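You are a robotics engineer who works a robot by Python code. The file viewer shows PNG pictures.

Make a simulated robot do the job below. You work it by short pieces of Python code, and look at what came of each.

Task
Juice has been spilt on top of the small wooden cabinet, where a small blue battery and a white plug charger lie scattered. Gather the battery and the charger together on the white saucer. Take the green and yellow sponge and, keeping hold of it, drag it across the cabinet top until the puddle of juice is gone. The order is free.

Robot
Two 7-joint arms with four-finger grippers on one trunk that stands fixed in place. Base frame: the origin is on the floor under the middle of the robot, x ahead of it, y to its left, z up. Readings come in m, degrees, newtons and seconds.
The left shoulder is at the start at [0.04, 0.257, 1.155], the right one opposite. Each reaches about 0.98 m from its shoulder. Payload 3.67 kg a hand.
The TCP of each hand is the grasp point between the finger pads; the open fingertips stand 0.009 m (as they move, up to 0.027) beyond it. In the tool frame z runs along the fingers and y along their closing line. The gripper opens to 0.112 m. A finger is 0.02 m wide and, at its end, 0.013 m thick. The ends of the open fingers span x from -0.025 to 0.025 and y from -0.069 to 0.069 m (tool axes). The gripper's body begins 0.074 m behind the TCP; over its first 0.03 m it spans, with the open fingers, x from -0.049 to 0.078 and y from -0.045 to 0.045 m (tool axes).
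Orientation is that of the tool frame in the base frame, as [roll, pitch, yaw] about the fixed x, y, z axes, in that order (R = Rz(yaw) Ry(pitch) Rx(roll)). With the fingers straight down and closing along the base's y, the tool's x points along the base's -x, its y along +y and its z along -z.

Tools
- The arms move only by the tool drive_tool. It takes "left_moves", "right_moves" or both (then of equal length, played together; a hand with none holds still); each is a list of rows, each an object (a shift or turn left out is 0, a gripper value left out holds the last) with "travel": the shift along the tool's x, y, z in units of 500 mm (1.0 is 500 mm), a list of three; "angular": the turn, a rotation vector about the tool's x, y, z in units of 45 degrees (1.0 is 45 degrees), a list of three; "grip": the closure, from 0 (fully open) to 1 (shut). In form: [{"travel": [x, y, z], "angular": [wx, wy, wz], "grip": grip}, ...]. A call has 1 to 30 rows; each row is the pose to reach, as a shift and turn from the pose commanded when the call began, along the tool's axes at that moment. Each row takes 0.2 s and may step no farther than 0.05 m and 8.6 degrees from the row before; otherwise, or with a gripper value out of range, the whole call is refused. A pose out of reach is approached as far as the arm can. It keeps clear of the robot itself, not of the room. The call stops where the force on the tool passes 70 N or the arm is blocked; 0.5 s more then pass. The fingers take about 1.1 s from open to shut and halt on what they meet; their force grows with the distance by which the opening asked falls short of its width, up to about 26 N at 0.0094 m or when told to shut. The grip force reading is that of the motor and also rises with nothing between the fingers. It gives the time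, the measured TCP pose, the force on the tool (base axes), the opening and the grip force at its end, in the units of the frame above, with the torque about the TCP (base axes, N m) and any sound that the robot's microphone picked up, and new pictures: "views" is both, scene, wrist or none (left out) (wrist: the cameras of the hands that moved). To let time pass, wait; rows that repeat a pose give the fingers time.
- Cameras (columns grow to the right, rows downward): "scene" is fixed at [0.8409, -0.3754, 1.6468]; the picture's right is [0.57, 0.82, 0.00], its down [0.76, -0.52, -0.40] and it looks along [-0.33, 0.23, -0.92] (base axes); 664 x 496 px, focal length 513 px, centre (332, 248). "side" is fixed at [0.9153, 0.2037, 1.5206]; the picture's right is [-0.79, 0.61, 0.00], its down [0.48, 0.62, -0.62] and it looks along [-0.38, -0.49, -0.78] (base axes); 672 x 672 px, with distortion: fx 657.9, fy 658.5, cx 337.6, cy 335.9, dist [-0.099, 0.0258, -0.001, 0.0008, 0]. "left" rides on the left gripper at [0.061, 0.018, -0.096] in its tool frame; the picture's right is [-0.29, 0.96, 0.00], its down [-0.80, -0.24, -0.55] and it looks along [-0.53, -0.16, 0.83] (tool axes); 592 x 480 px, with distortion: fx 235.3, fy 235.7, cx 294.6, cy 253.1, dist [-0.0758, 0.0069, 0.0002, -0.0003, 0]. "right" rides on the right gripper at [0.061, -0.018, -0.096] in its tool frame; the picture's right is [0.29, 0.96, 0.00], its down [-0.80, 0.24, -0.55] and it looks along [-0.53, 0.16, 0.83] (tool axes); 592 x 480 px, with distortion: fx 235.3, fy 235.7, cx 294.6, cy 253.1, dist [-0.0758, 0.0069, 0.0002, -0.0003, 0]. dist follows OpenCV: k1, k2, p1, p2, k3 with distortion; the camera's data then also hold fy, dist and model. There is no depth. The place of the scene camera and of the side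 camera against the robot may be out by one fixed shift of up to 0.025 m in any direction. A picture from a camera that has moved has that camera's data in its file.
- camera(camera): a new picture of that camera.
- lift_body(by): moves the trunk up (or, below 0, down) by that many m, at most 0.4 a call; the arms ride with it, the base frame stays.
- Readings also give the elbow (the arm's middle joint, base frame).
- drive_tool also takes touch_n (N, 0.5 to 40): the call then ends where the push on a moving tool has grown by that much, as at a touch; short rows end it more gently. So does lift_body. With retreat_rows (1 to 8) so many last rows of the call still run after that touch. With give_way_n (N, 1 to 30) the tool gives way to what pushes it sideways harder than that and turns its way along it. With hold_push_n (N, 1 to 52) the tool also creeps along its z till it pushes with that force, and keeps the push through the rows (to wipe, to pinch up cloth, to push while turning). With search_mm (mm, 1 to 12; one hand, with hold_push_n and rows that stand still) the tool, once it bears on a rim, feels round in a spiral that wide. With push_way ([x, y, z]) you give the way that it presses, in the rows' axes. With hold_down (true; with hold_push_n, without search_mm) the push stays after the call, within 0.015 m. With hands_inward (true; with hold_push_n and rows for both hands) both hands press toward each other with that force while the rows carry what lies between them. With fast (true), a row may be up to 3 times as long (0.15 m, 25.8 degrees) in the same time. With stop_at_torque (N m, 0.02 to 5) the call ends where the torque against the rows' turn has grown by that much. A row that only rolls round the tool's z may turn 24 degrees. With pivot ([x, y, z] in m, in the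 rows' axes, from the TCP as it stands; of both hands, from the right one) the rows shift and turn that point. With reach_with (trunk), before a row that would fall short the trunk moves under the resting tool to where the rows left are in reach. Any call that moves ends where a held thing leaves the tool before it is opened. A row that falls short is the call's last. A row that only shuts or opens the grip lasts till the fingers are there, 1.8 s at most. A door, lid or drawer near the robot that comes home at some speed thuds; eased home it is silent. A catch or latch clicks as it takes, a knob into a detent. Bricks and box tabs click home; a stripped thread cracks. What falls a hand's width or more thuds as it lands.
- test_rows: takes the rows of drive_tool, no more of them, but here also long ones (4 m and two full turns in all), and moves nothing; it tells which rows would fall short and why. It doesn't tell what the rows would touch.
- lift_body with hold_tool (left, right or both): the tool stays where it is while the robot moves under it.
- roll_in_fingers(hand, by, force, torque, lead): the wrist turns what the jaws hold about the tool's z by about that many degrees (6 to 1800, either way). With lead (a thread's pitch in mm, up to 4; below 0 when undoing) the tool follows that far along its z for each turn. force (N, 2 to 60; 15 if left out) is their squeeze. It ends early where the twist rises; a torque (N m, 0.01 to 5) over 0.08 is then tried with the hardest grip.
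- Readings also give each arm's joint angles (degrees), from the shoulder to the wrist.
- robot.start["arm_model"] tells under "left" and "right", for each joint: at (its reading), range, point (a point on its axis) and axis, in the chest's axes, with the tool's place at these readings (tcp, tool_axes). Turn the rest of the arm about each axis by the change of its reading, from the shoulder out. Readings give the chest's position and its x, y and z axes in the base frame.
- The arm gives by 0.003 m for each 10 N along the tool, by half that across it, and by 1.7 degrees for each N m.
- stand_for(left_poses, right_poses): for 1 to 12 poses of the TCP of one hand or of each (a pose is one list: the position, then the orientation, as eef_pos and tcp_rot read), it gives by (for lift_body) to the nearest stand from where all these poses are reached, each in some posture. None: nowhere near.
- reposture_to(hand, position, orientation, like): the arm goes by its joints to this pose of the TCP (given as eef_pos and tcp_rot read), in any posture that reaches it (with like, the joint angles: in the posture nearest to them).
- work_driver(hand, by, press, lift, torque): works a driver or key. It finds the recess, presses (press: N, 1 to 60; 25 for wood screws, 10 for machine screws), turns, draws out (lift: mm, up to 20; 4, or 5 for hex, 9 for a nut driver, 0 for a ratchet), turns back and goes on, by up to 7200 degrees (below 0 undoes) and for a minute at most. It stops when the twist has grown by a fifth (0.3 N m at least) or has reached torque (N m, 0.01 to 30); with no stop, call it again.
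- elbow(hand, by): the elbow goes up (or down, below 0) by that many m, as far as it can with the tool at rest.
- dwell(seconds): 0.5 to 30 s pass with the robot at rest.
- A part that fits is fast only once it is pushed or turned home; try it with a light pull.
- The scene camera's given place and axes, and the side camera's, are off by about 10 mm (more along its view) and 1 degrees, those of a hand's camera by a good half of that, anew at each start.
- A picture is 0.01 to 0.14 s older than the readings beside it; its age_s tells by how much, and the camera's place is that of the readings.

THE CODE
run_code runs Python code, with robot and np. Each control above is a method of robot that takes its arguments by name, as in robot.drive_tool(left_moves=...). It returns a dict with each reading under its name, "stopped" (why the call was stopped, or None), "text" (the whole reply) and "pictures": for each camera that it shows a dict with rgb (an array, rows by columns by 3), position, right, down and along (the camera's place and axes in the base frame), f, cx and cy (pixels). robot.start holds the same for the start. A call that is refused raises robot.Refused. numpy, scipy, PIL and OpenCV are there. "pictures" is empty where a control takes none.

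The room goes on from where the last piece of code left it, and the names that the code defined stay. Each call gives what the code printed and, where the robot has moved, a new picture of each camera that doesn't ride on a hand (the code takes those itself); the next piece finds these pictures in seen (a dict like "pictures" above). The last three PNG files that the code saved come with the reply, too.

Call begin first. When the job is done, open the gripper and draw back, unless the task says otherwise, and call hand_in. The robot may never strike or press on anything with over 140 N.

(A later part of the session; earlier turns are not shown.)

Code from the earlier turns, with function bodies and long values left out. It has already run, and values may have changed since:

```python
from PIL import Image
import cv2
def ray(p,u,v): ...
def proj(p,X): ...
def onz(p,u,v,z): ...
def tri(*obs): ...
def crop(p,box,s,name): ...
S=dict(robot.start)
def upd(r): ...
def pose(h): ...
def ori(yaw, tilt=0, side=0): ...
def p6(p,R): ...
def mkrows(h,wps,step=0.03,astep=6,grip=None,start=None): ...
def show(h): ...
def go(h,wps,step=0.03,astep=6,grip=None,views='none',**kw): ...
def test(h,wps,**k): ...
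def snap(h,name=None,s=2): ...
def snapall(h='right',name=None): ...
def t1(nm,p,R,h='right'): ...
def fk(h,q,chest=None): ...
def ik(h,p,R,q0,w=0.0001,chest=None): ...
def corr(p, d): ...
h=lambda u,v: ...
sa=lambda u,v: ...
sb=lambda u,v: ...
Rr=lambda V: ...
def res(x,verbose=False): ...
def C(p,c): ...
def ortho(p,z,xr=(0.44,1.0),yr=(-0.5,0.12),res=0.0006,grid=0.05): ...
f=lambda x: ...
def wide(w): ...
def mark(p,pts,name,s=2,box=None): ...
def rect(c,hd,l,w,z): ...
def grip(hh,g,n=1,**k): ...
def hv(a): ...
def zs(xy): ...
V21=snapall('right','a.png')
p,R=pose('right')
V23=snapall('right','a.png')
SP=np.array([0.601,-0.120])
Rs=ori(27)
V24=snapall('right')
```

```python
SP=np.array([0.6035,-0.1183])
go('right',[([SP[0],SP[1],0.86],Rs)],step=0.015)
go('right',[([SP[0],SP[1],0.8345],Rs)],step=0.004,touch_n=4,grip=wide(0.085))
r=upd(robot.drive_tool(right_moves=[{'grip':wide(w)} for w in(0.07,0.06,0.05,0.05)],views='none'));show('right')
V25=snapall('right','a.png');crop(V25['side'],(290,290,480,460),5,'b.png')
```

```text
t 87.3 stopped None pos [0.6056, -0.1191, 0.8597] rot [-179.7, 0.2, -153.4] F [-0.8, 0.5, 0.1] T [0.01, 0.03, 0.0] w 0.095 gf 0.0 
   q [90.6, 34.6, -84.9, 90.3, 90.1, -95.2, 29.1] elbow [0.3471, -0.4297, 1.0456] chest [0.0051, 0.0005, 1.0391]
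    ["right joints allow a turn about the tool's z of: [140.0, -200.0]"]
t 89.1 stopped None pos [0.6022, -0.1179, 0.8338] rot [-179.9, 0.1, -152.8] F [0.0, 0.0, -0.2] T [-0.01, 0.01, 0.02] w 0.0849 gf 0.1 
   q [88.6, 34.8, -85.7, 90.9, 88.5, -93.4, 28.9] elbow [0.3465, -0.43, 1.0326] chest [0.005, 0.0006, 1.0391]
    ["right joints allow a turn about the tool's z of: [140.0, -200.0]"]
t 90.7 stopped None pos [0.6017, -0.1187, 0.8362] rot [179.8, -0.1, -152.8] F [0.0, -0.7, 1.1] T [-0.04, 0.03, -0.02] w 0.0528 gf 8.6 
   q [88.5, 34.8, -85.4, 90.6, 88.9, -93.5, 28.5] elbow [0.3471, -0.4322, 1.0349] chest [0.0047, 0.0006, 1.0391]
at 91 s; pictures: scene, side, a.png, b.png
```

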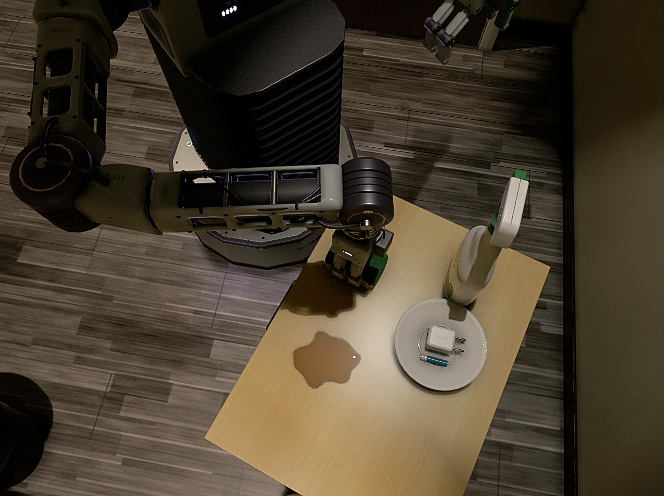

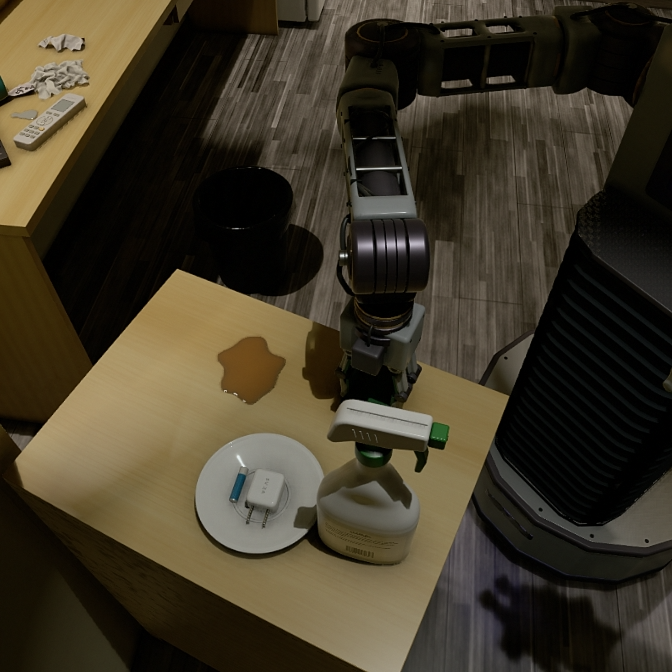

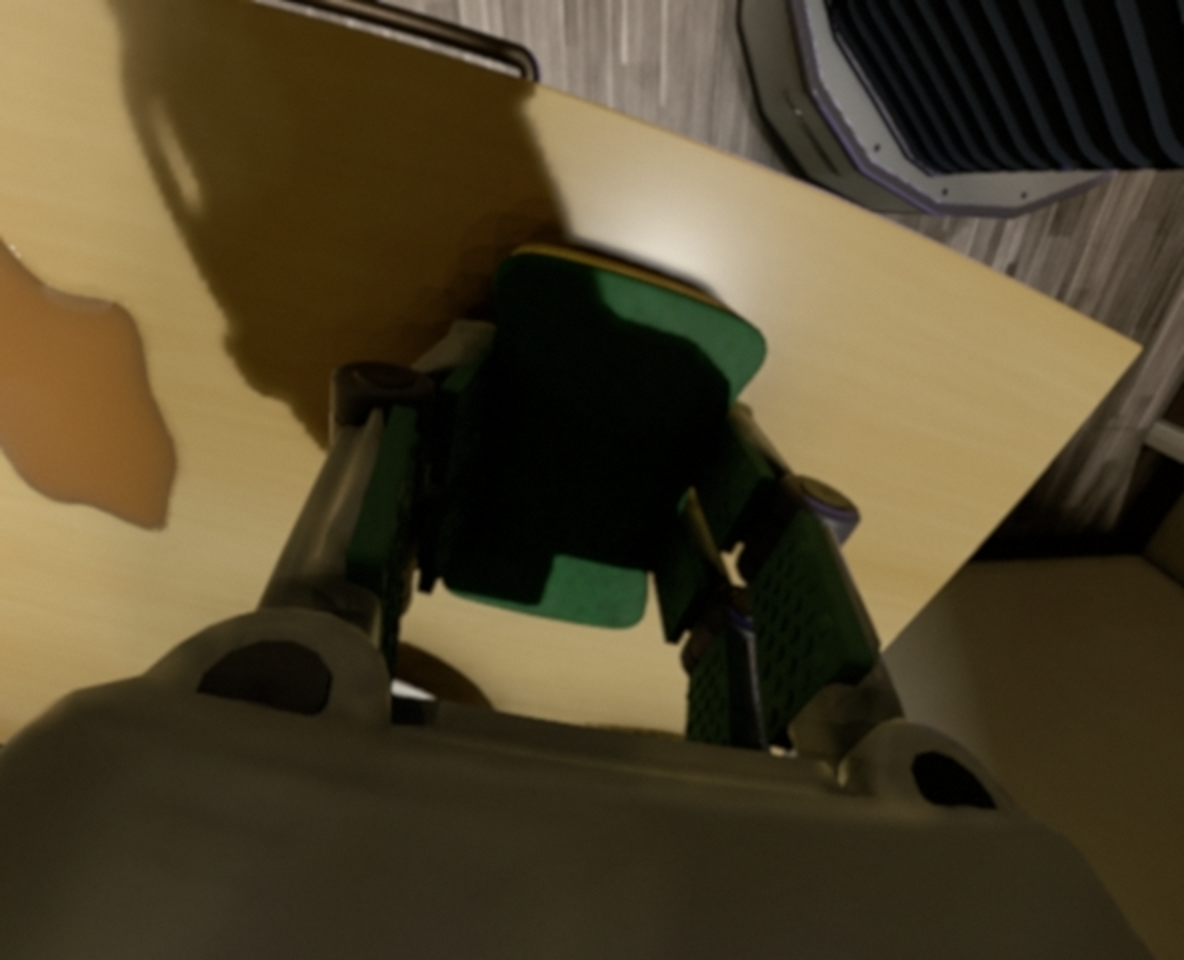

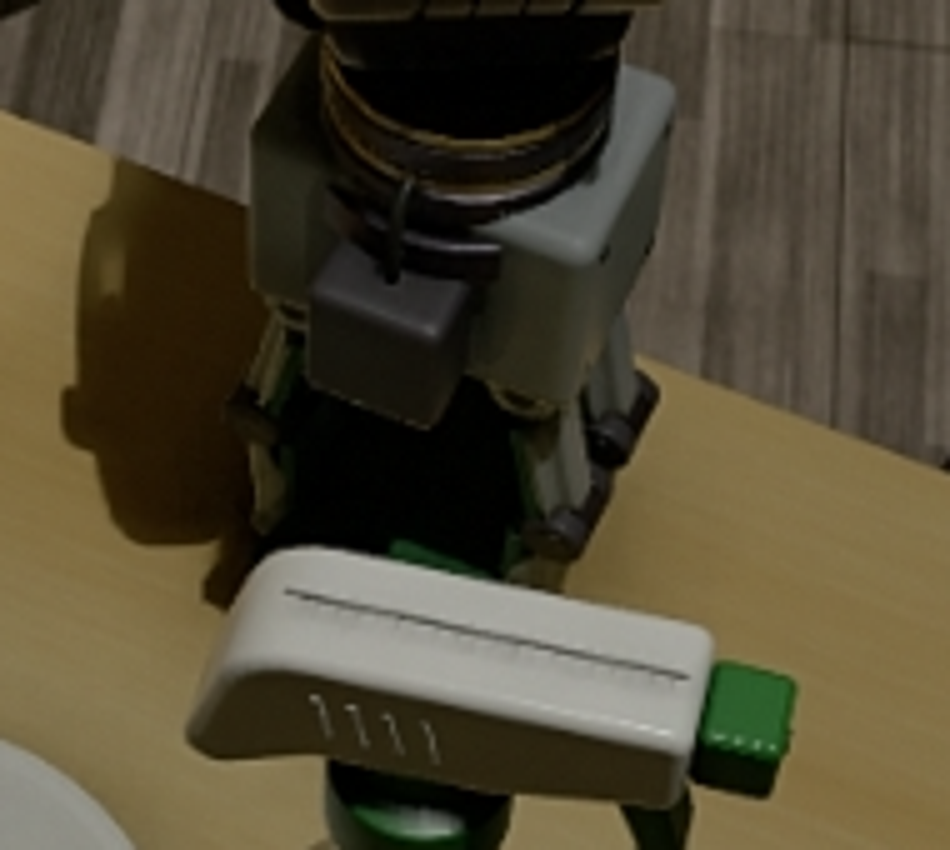

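```python
grip('right',wide(0.044),2)
Gs=pose('right')
def ab(a,b,z): return np.r_[a*hv(27)+b*hv(-63),z]
go('right',[(Gs[0]+[0,0,0.018],Rs)],step=0.008)
go('right',[(ab(0.495,0.455,0.852),Rs)],step=0.02)
V26=snapall('right','a.png')
go('right',[(ab(0.495,0.455,0.829),Rs)],step=0.0015,touch_n=3.5)
upd(robot.dwell(seconds=0.6));show('right')
V27=snapall('right');crop(V27['side'],(200,280,420,470),5,'b.png')
```

```text
t 92.0 stopped None pos [0.6019, -0.1188, 0.8364] rot [179.9, -0.1, -152.8] F [0.1, 0.7, 3.3] T [0.03, 0.02, -0.02] w 0.0473 gf 9.8 
   q [88.5, 34.8, -85.4, 90.6, 88.8, -93.6, 28.6] elbow [0.348, -0.4294, 1.0368] chest [0.0046, 0.0007, 1.0391]
t 93.1 stopped None pos [0.6035, -0.1178, 0.8527] rot [179.9, -0.1, -152.8] F [0.0, 0.0, -0.2] T [0.0, 0.01, -0.01] w 0.0473 gf 8.6 
   q [90.4, 34.6, -85.6, 90.4, 90.2, -94.4, 28.6] elbow [0.3456, -0.4289, 1.046] chest [0.0049, 0.0006, 1.0395]
    ["right joints allow a turn about the tool's z of: [140.0, -200.0]"]
t 94.4 stopped None pos [0.6468, -0.1813, 0.8502] rot [-179.8, 0.3, -153.2] F [-0.2, -0.4, 0.5] T [0.0, 0.0, 0.02] w 0.0473 gf 8.4 
   q [89.7, 37.2, -84.8, 83.1, 88.7, -94.5, 18.9] elbow [0.3391, -0.4421, 1.0448] chest [0.005, 0.0004, 1.0395]
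    ["right joints allow a turn about the tool's z of: [150.0, -190.0]"]
t 97.6 stopped stopped in row 14 (right hand): the force on the tool changed by as much as was asked; the commanded pose now lies on the row's line, as far along as the tool got pos [0.6469, -0.1803, 0.8368] rot [179.6, -0.1, -153.1] F [1.2, -0.8, 1.3] T [0.01, -0.01, 0.01] w 0.0476 gf 9.3 
   q [89.2, 37.1, -86.0, 82.7, 89.0, -93.1, 18.6] elbow [0.3375, -0.4428, 1.0375] chest [0.005, 0.0004, 1.0396]
    ["right joints allow a turn about the tool's z of: [150.0, -190.0]", "stopped in row 14 (right hand): the force on the tool changed by as much as was asked; the commanded pose now lies on the row's line, as far along as the tool got"]
t 98.2 stopped None pos [0.6468, -0.1803, 0.837] rot [179.6, -0.1, -153.1] F [0.3, 0.4, 2.3] T [0.02, 0.01, -0.03] w 0.0476 gf 9.6 
   q [89.2, 37.1, -85.9, 82.7, 89.0, -93.1, 18.6] elbow [0.3375, -0.4428, 1.0375] chest [0.0037, 0.0016, 1.0404]
at 98 s; pictures: scene, side, a.png, b.png
```

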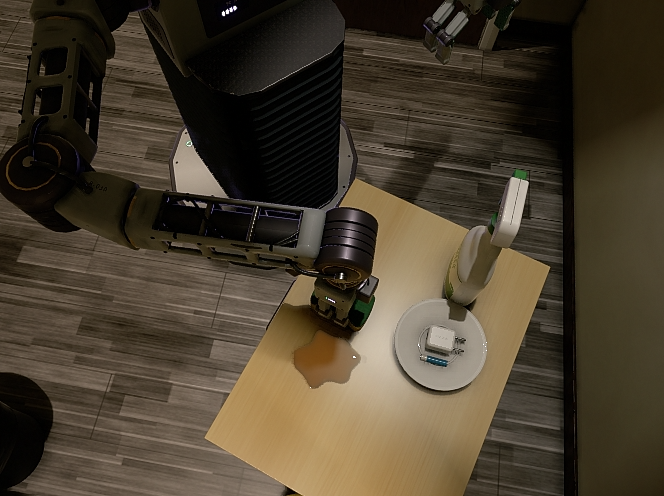

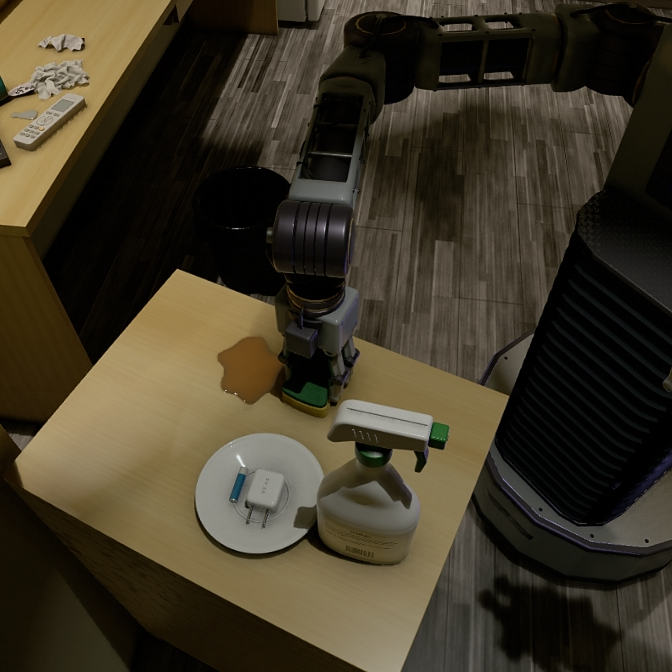

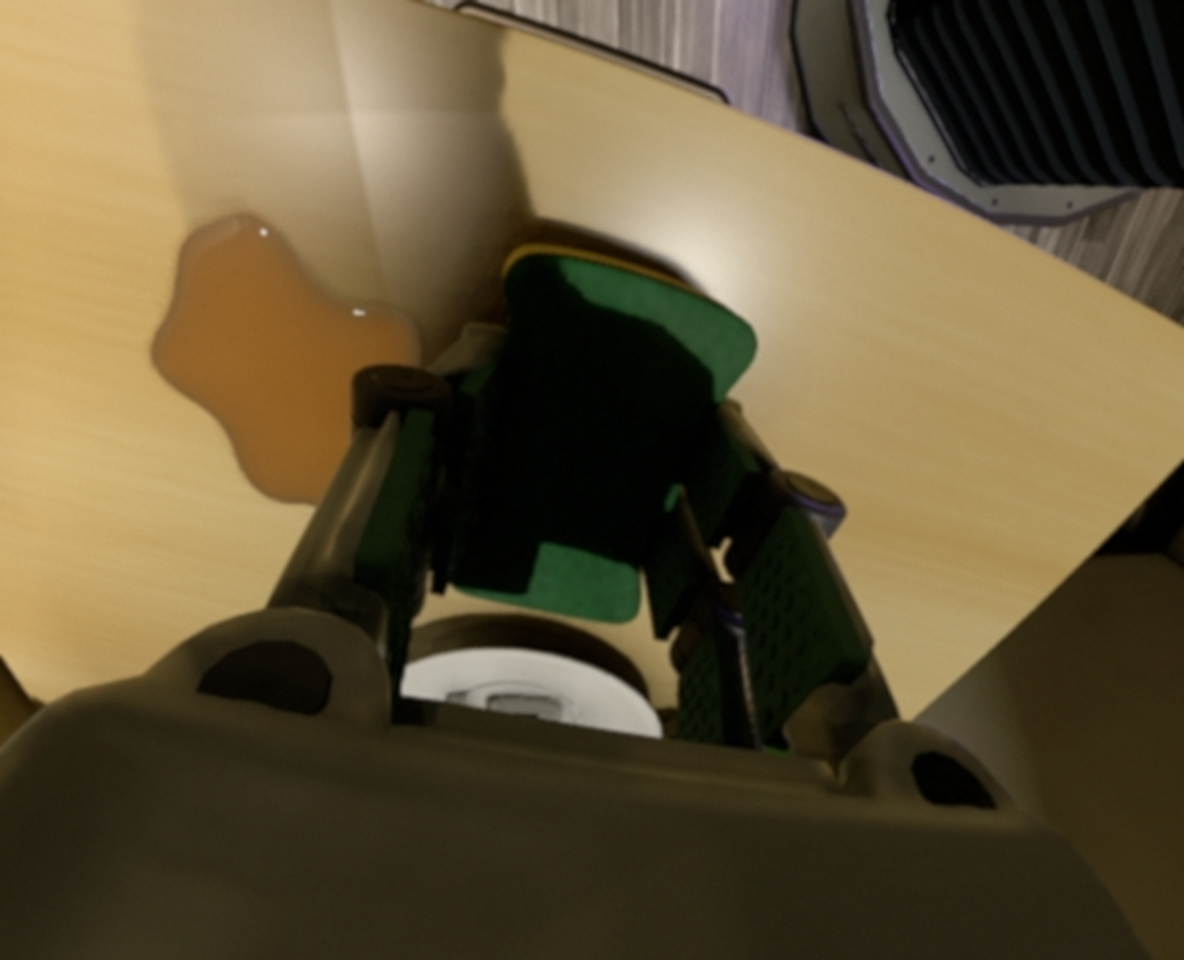

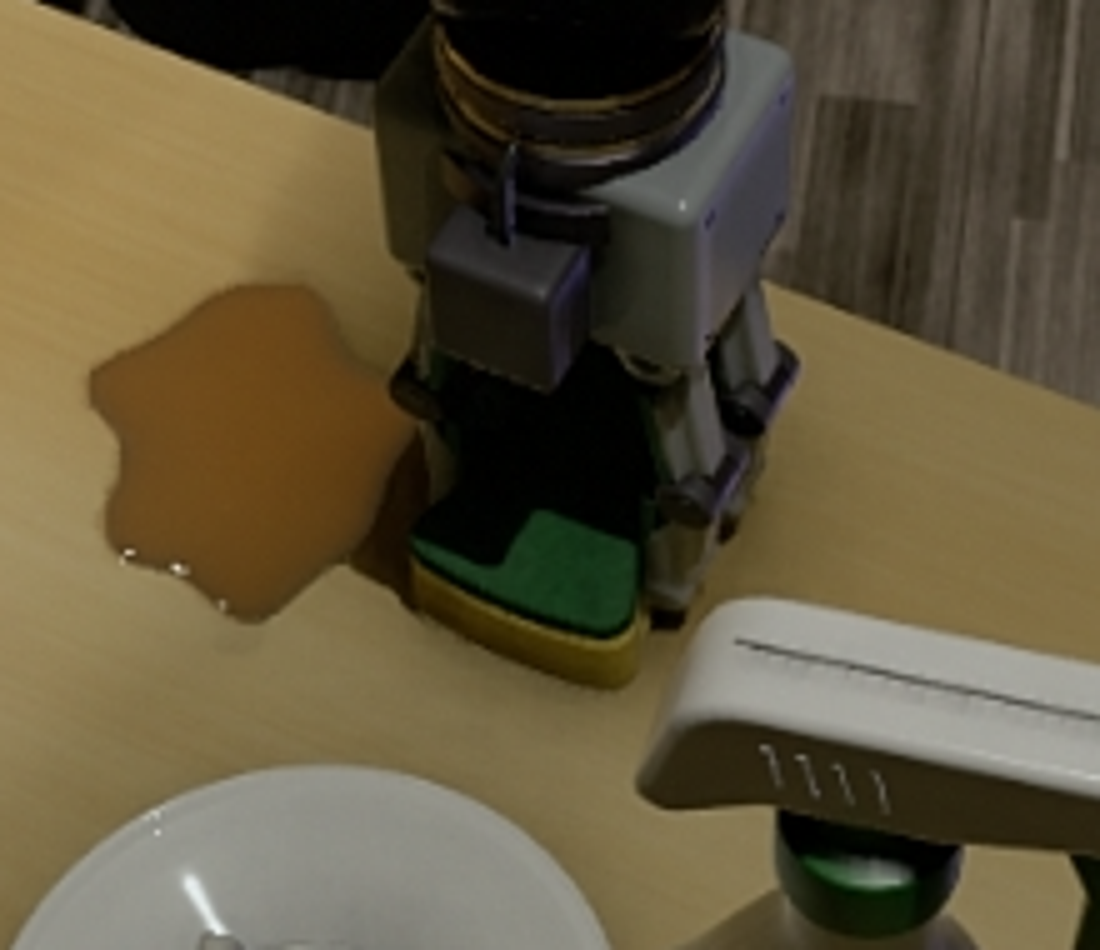

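```python
def wipe(pts,push=4.0,step=0.0066,R=None):
    z=pose('right')[0][2]
    return go('right',[(ab(a,b,z),R or Rs) for a,b in pts],step=step,hold_push_n=push)
wipe([(0.495,0.65)])
V28=snapall('right','a.png')
def top(V,name):
    a=ortho(C(V['side'],'side'),0.8005,xr=(0.55,0.87),yr=(-0.46,-0.06),res=0.0005,grid=0)
    b=ortho(C(V['scene'],'scene'),0.8005,xr=(0.55,0.87),yr=(-0.46,-0.06),res=0.0005,grid=0)
    Image.fromarray(np.vstack([a,b])).save(name)
top(V28,'b.png')
```

```text
t 104.6 stopped None pos [0.7374, -0.3541, 0.8353] rot [180.0, 0.0, -153.0] F [-1.5, 2.6, 3.2] T [0.08, 0.04, -0.02] w 0.0476 gf 9.8 
   q [88.4, 36.6, -83.3, 53.9, 85.5, -93.6, -10.0] elbow [0.3415, -0.4386, 1.0386] chest [0.0037, 0.0014, 1.0404]
    ["right joints allow a turn about the tool's z of: [180.0, -160.0]"]
at 105 s; pictures: scene, side, a.png, b.png
```

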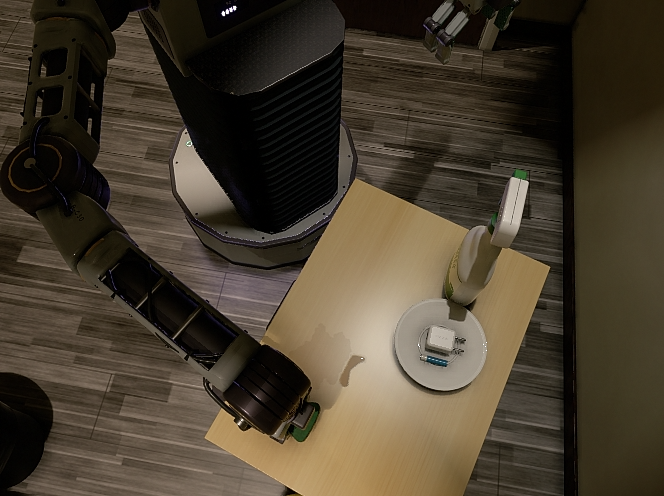

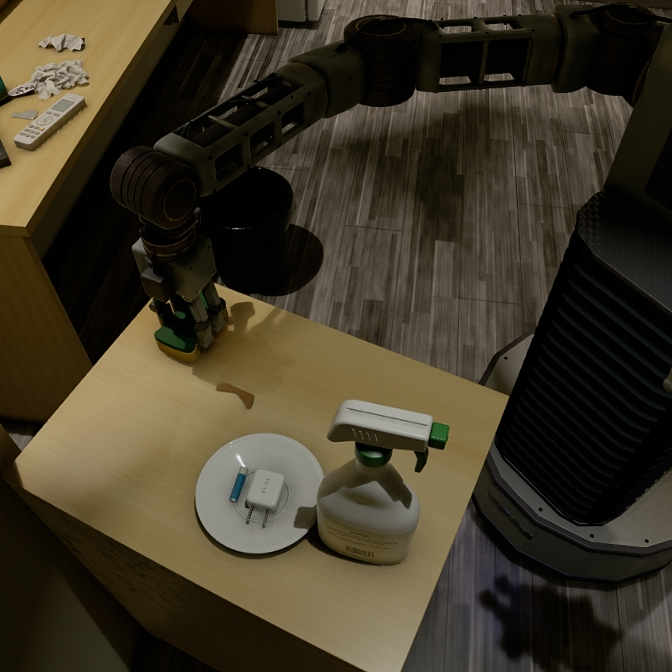

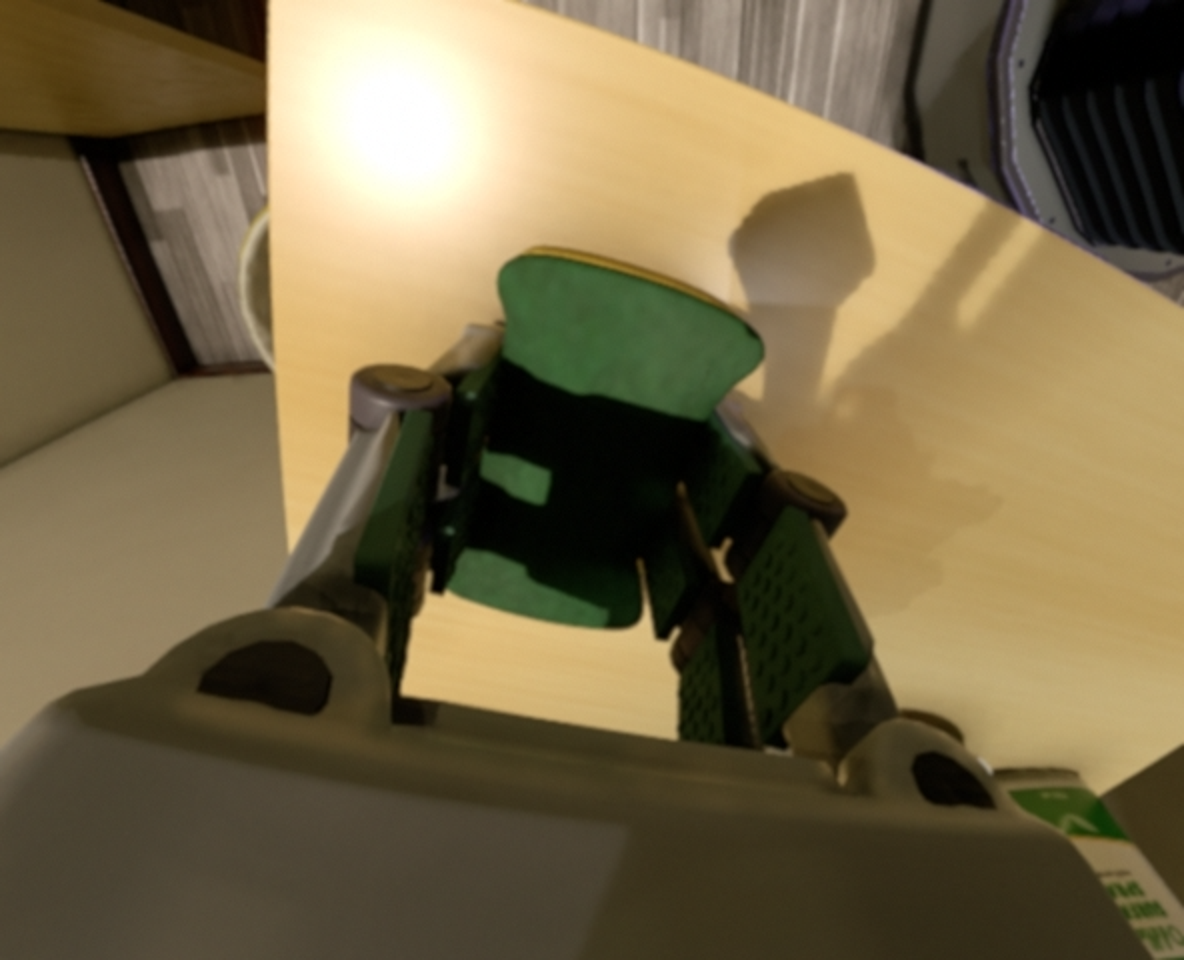

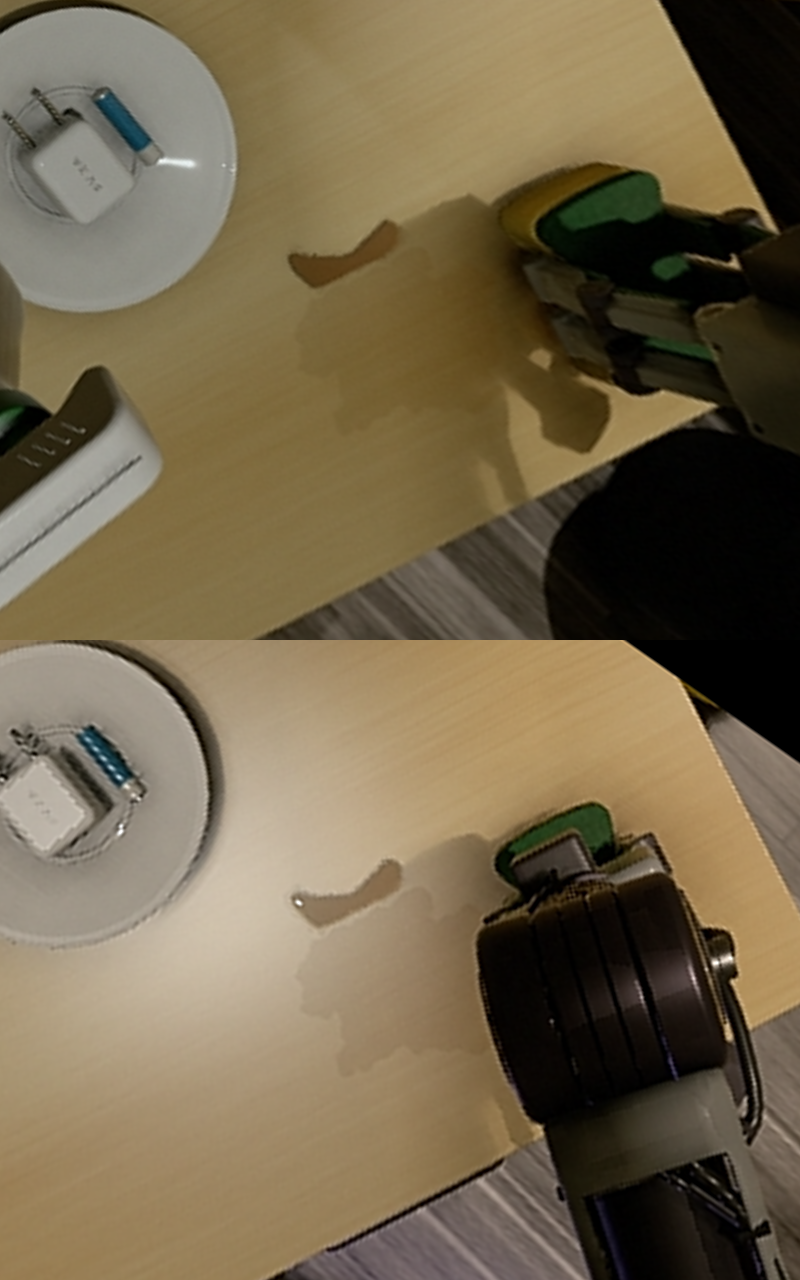

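```python
wipe([(0.53,0.635)],step=0.006)
wipe([(0.53,0.48),(0.505,0.465)],step=0.0065)
V29=snapall('right','a.png');top(V29,'b.png')
```

```text
t 106.5 stopped None pos [0.7615, -0.3284, 0.8372] rot [-179.6, -0.3, -153.1] F [-0.8, -1.3, 3.3] T [-0.05, 0.08, 0.0] w 0.0476 gf 9.9 
   q [88.8, 29.4, -83.2, 45.0, 84.3, -93.5, -11.6] elbow [0.3634, -0.3998, 1.0401] chest [0.0037, 0.0014, 1.0404]
    ["right joints allow a turn about the tool's z of: [180.0, -160.0]"]
t 112.8 stopped None pos [0.661, -0.1823, 0.8356] rot [179.9, 0.3, -153.1] F [2.7, -0.4, 4.3] T [0.0, -0.09, 0.03] w 0.0476 gf 9.6 
   q [84.4, 35.4, -79.2, 79.8, 83.8, -96.0, 16.7] elbow [0.3435, -0.4376, 1.019] chest [0.0037, 0.0016, 1.0404]
    ["right joints allow a turn about the tool's z of: [150.0, -180.0]"]
at 113 s; pictures: scene, side, a.png, b.png
```

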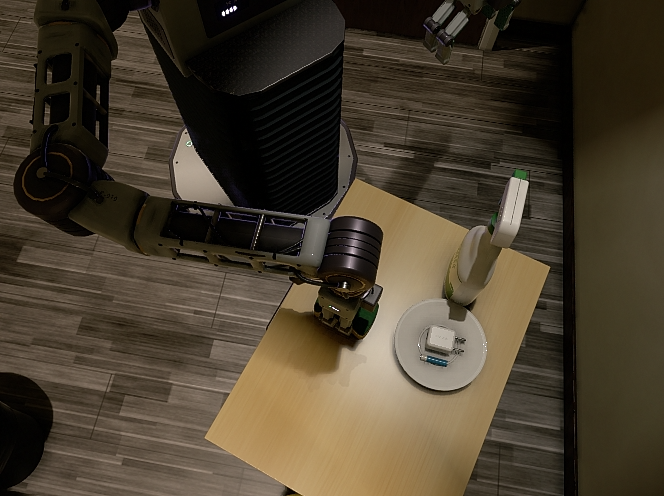

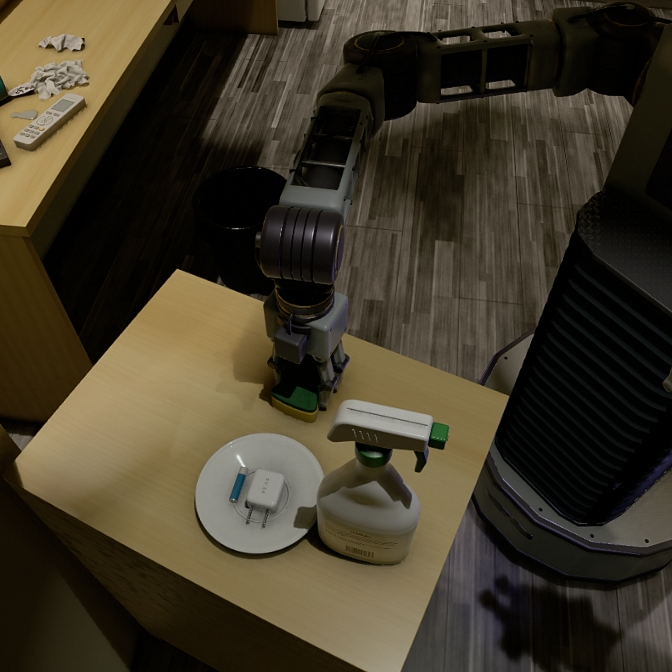

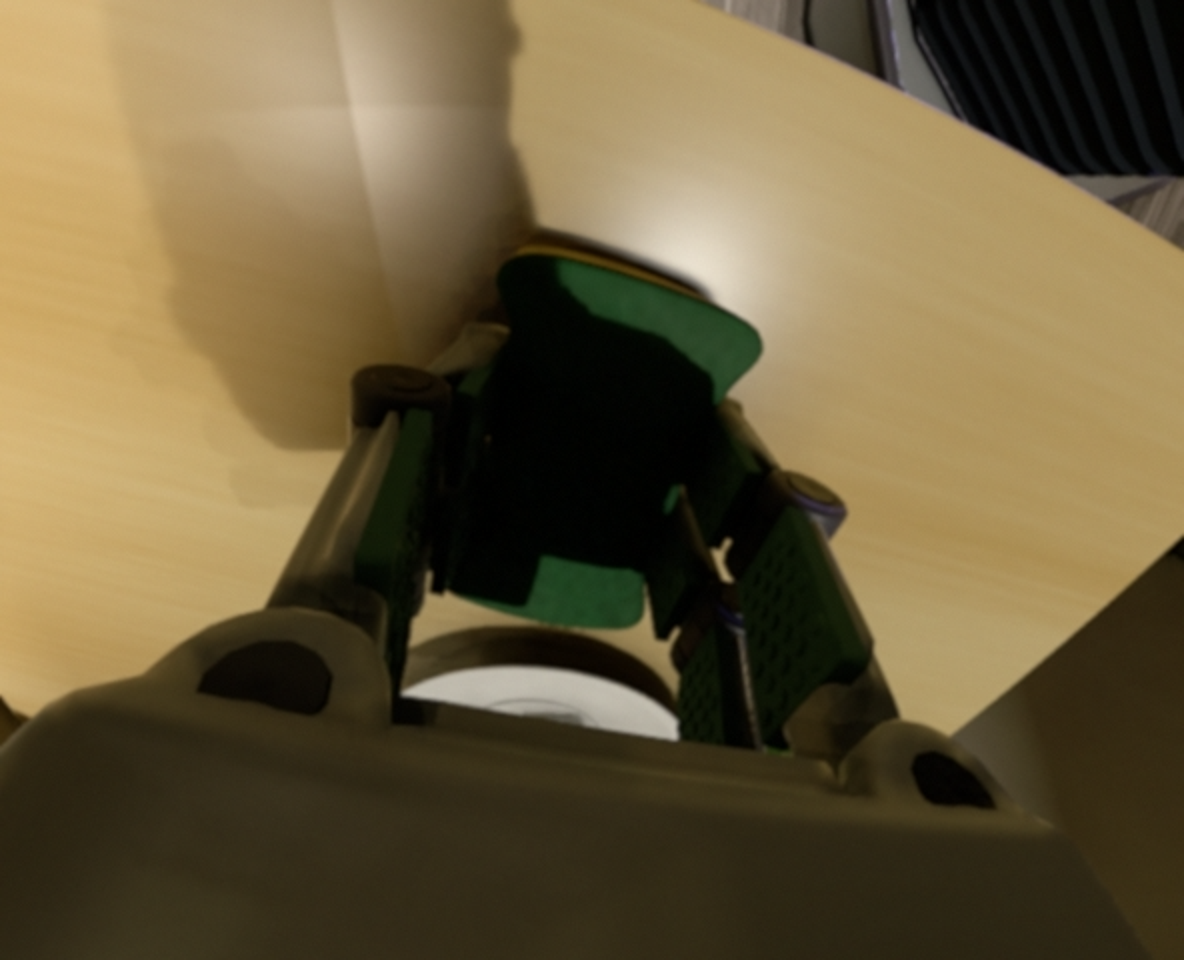

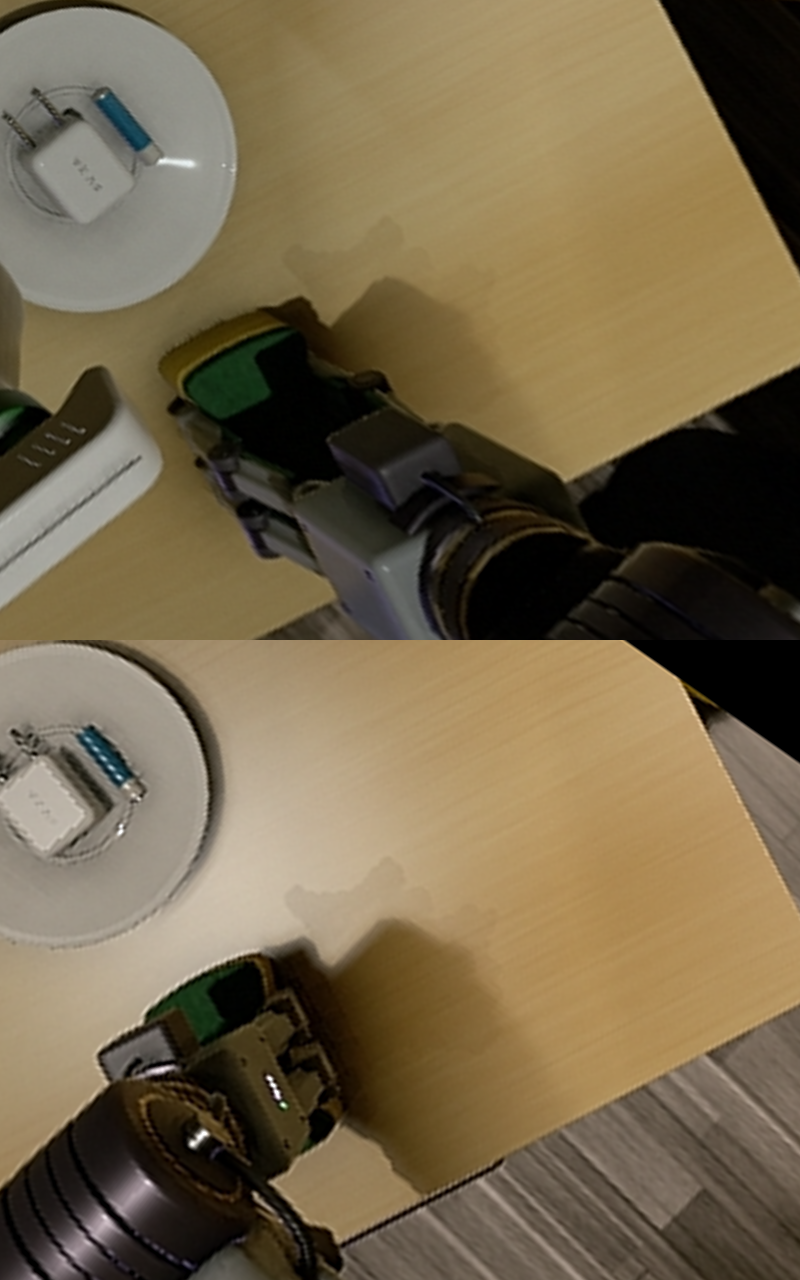

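```python
wipe([(0.48,0.465)],push=5)
wipe([(0.48,0.655)],push=5)
wipe([(0.533,0.635)],push=5)
wipe([(0.533,0.485),(0.505,0.465)],push=5)
wipe([(0.505,0.655)],push=5)
p,R=pose('right')
go('right',[(p+[0,0,0.025],Rs)],step=0.008)
go('right',[(ab(0.47,0.70,0.90),Rs)],step=0.02)
V30=snapall('right','a.png');top(V30,'b.png')
```

```text
t 114.1 stopped None pos [0.638, -0.1953, 0.8342] rot [179.8, 0.3, -153.1] F [2.4, 1.6, 4.5] T [0.02, -0.04, -0.02] w 0.0476 gf 9.9 
   q [83.5, 39.7, -78.5, 85.8, 84.2, -96.2, 18.3] elbow [0.3289, -0.4555, 1.0174] chest [0.0036, 0.0017, 1.0404]
    ["right joints allow a turn about the tool's z of: [150.0, -190.0]"]
t 120.3 stopped None pos [0.7258, -0.3668, 0.8351] rot [179.9, 0.0, -152.6] F [-1.1, 3.5, 4.8] T [0.09, 0.07, -0.01] w 0.0476 gf 10.1 
   q [84.5, 39.2, -76.3, 57.6, 80.9, -96.1, -10.2] elbow [0.3337, -0.4546, 1.021] chest [0.0033, 0.0015, 1.0404]
    ["right joints allow a turn about the tool's z of: [180.0, -160.0]"]
t 122.5 stopped None pos [0.7619, -0.3263, 0.8336] rot [-179.8, -0.6, -152.8] F [-3.4, -2.5, 6.2] T [-0.06, 0.05, 0.03] w 0.0476 gf 9.9 
   q [86.3, 27.8, -76.6, 43.2, 78.8, -95.7, -12.9] elbow [0.3655, -0.3911, 1.0281] chest [0.0034, 0.0014, 1.0404]
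    ["right joints allow a turn about the tool's z of: [180.0, -160.0]"]
t 128.8 stopped None pos [0.6629, -0.1826, 0.8339] rot [-179.7, 0.8, -153.4] F [3.3, -0.6, 4.2] T [-0.06, -0.08, 0.01] w 0.0476 gf 9.6 
   q [79.9, 34.2, -72.5, 79.3, 78.9, -99.1, 16.3] elbow [0.3436, -0.4293, 0.9934] chest [0.0037, 0.0016, 1.0404]
    ["right joints allow a turn about the tool's z of: [160.0, -180.0]"]
t 134.9 stopped None pos [0.7483, -0.3524, 0.8346] rot [179.6, -0.4, -152.7] F [-1.2, 3.5, 4.6] T [0.07, 0.05, -0.02] w 0.0476 gf 9.9 
   q [83.2, 32.4, -70.8, 48.4, 75.6, -98.0, -13.2] elbow [0.3517, -0.4175, 1.0141] chest [0.0035, 0.0016, 1.0404]
    ["right joints allow a turn about the tool's z of: [190.0, -150.0]"]
t 136.3 stopped None pos [0.7494, -0.3522, 0.8568] rot [179.9, 0.0, -152.8] F [0.0, -0.1, 0.0] T [0.01, 0.04, -0.04] w 0.0472 gf 8.9 
   q [84.7, 32.6, -70.1, 49.0, 75.2, -99.4, -12.9] elbow [0.3521, -0.4183, 1.0215] chest [0.0042, 0.0011, 1.0403]
    ["right joints allow a turn about the tool's z of: [190.0, -160.0]"]
t 137.6 stopped None pos [0.7333, -0.4109, 0.8991] rot [179.9, -0.1, -153.3] F [1.1, -0.1, 0.6] T [-0.01, 0.02, 0.01] w 0.0472 gf 8.8 
   q [87.4, 37.2, -68.4, 48.9, 74.9, -103.4, -17.2] elbow [0.3421, -0.4473, 1.0416] chest [0.0053, -0.0013, 1.0399]
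    ["right joints allow a turn about the tool's z of: [190.0, -150.0]"]
at 138 s; pictures: scene, side, a.png, b.png
```

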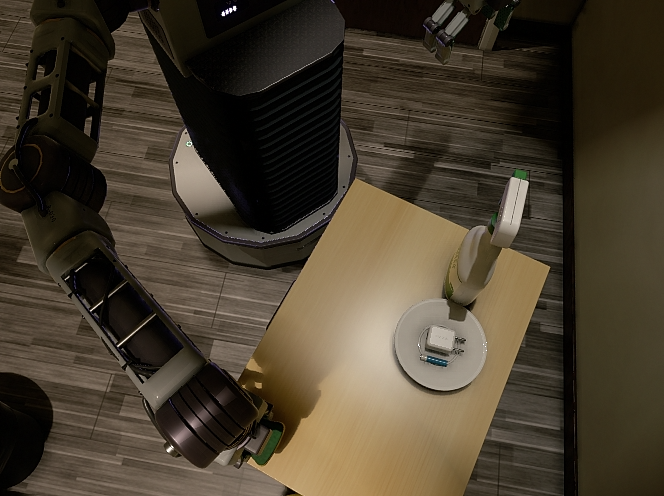

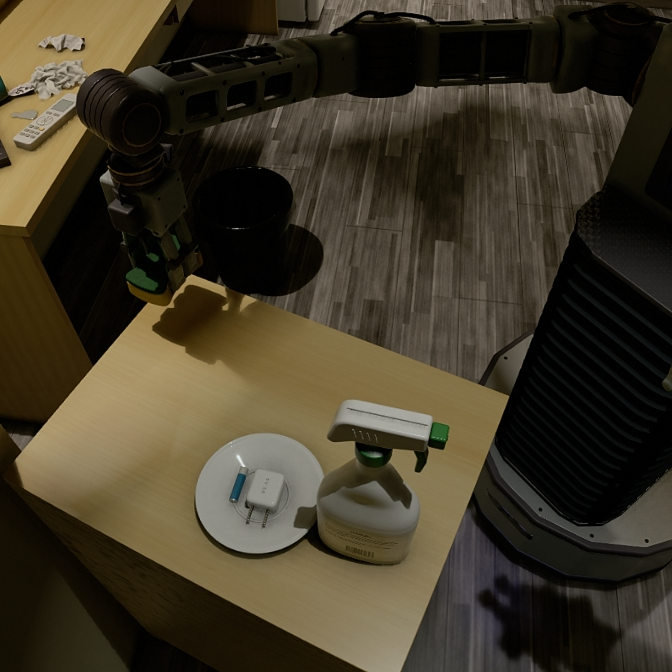

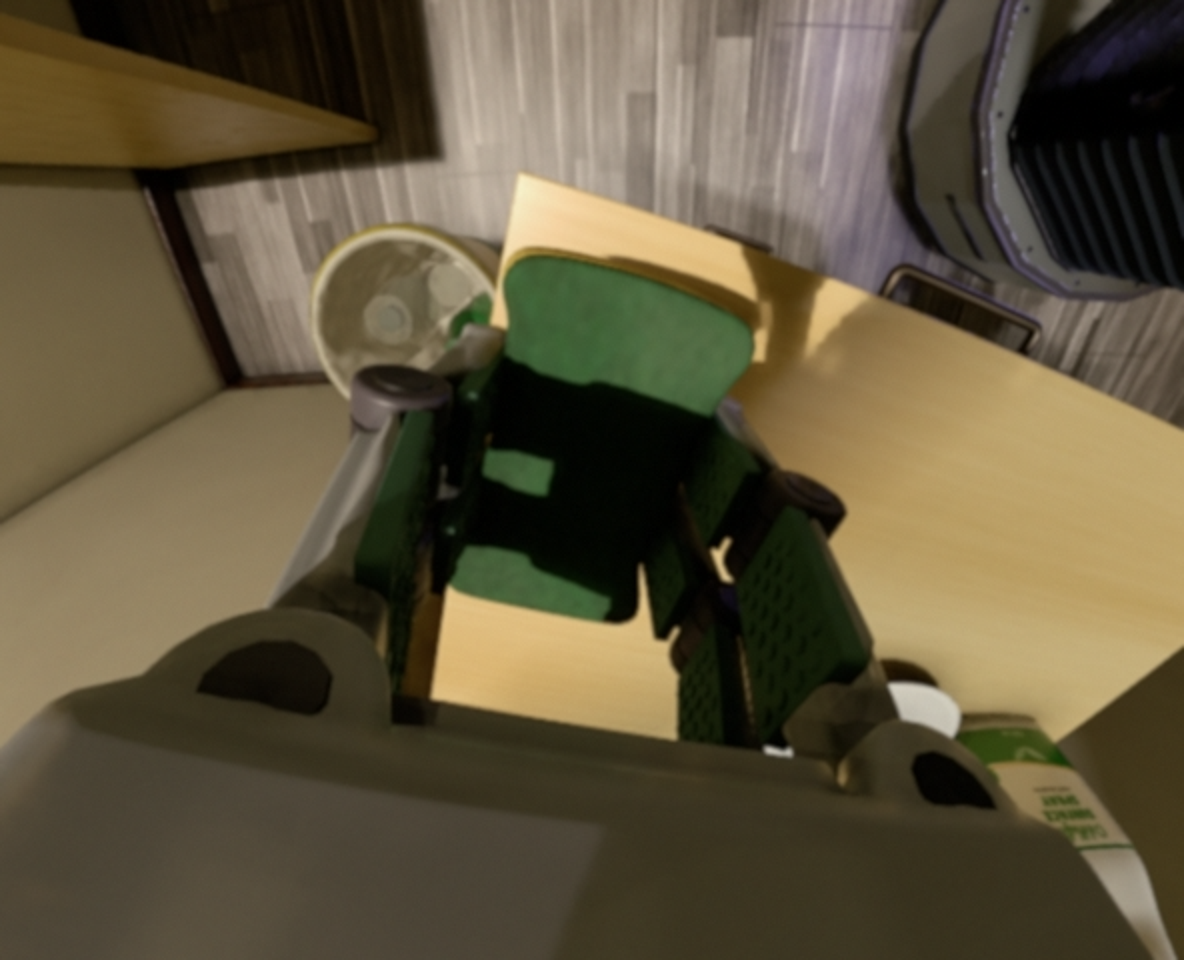

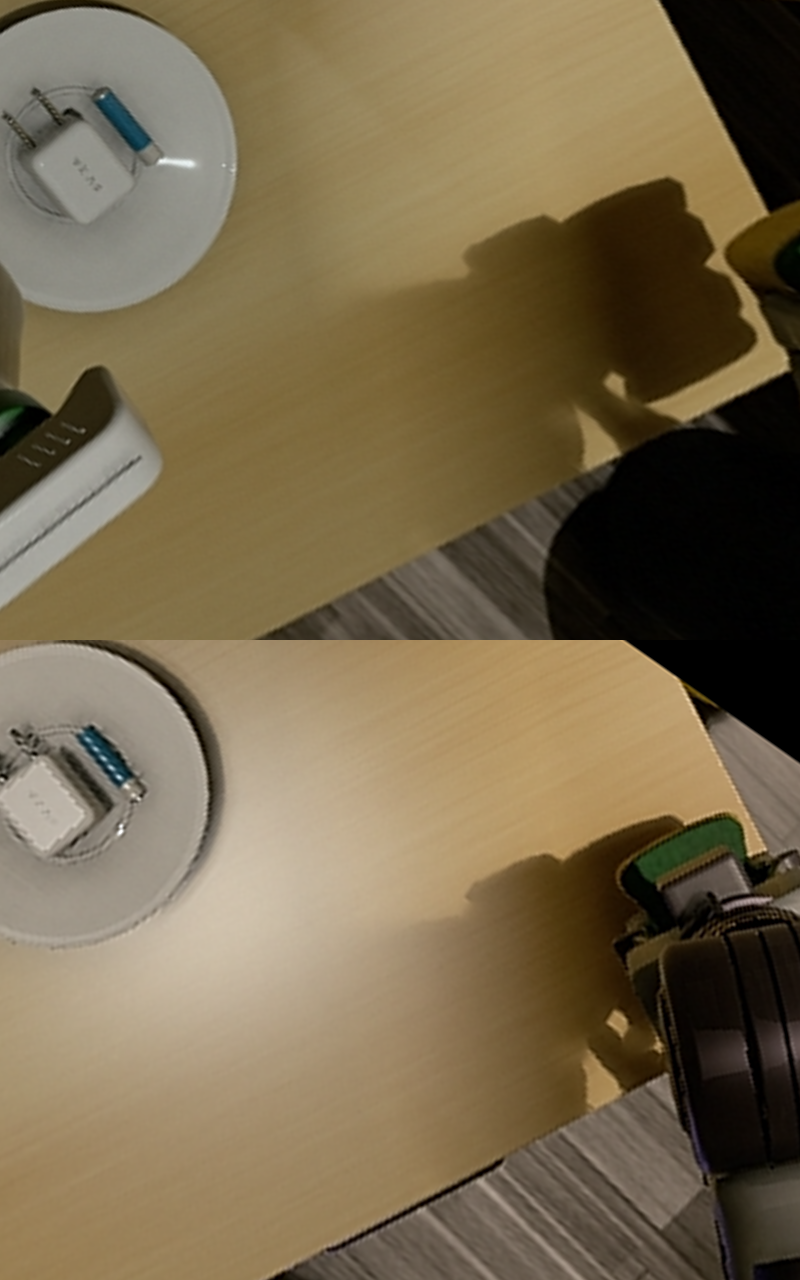

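```python
go('right',[([Gs[0][0],Gs[0][1],0.865],Rs)],step=0.02)
upd(robot.dwell(seconds=0.5))
V31=snapall('right','a.png')
def enh(V,c):
    ims=[V[c]['rgb'].astype(float)]+[robot.camera(camera=c)['pictures'][c]['rgb'].astype(float) for _ in range(2)]
    p=C(V[c],c);p['rgb']=np.mean(ims,0).astype('f4')
    o=ortho(p,0.8005,xr=(0.55,0.87),yr=(-0.48,-0.08),res=0.0005,grid=0)
    b=cv2.GaussianBlur(o,(0,0),30)
    return np.clip(128+(o/np.maximum(b,1)-1)*700,0,255).astype('u1')
Image.fromarray(np.vstack([enh(V31,'side'),enh(V31,'scene')])).save('b.png')
```

```text
t 141.5 stopped None pos [0.6021, -0.1183, 0.8625] rot [-179.7, -0.1, -153.3] F [-0.2, 0.1, -0.3] T [-0.02, -0.03, -0.03] w 0.0472 gf 9.4 
   q [78.6, 32.1, -69.1, 90.4, 79.9, -104.7, 28.4] elbow [0.3511, -0.4192, 0.9933] chest [0.0051, 0.0011, 1.0414]
    ["right joints allow a turn about the tool's z of: [140.0, -200.0]"]
at 142 s; pictures: scene, side, a.png, b.png
```

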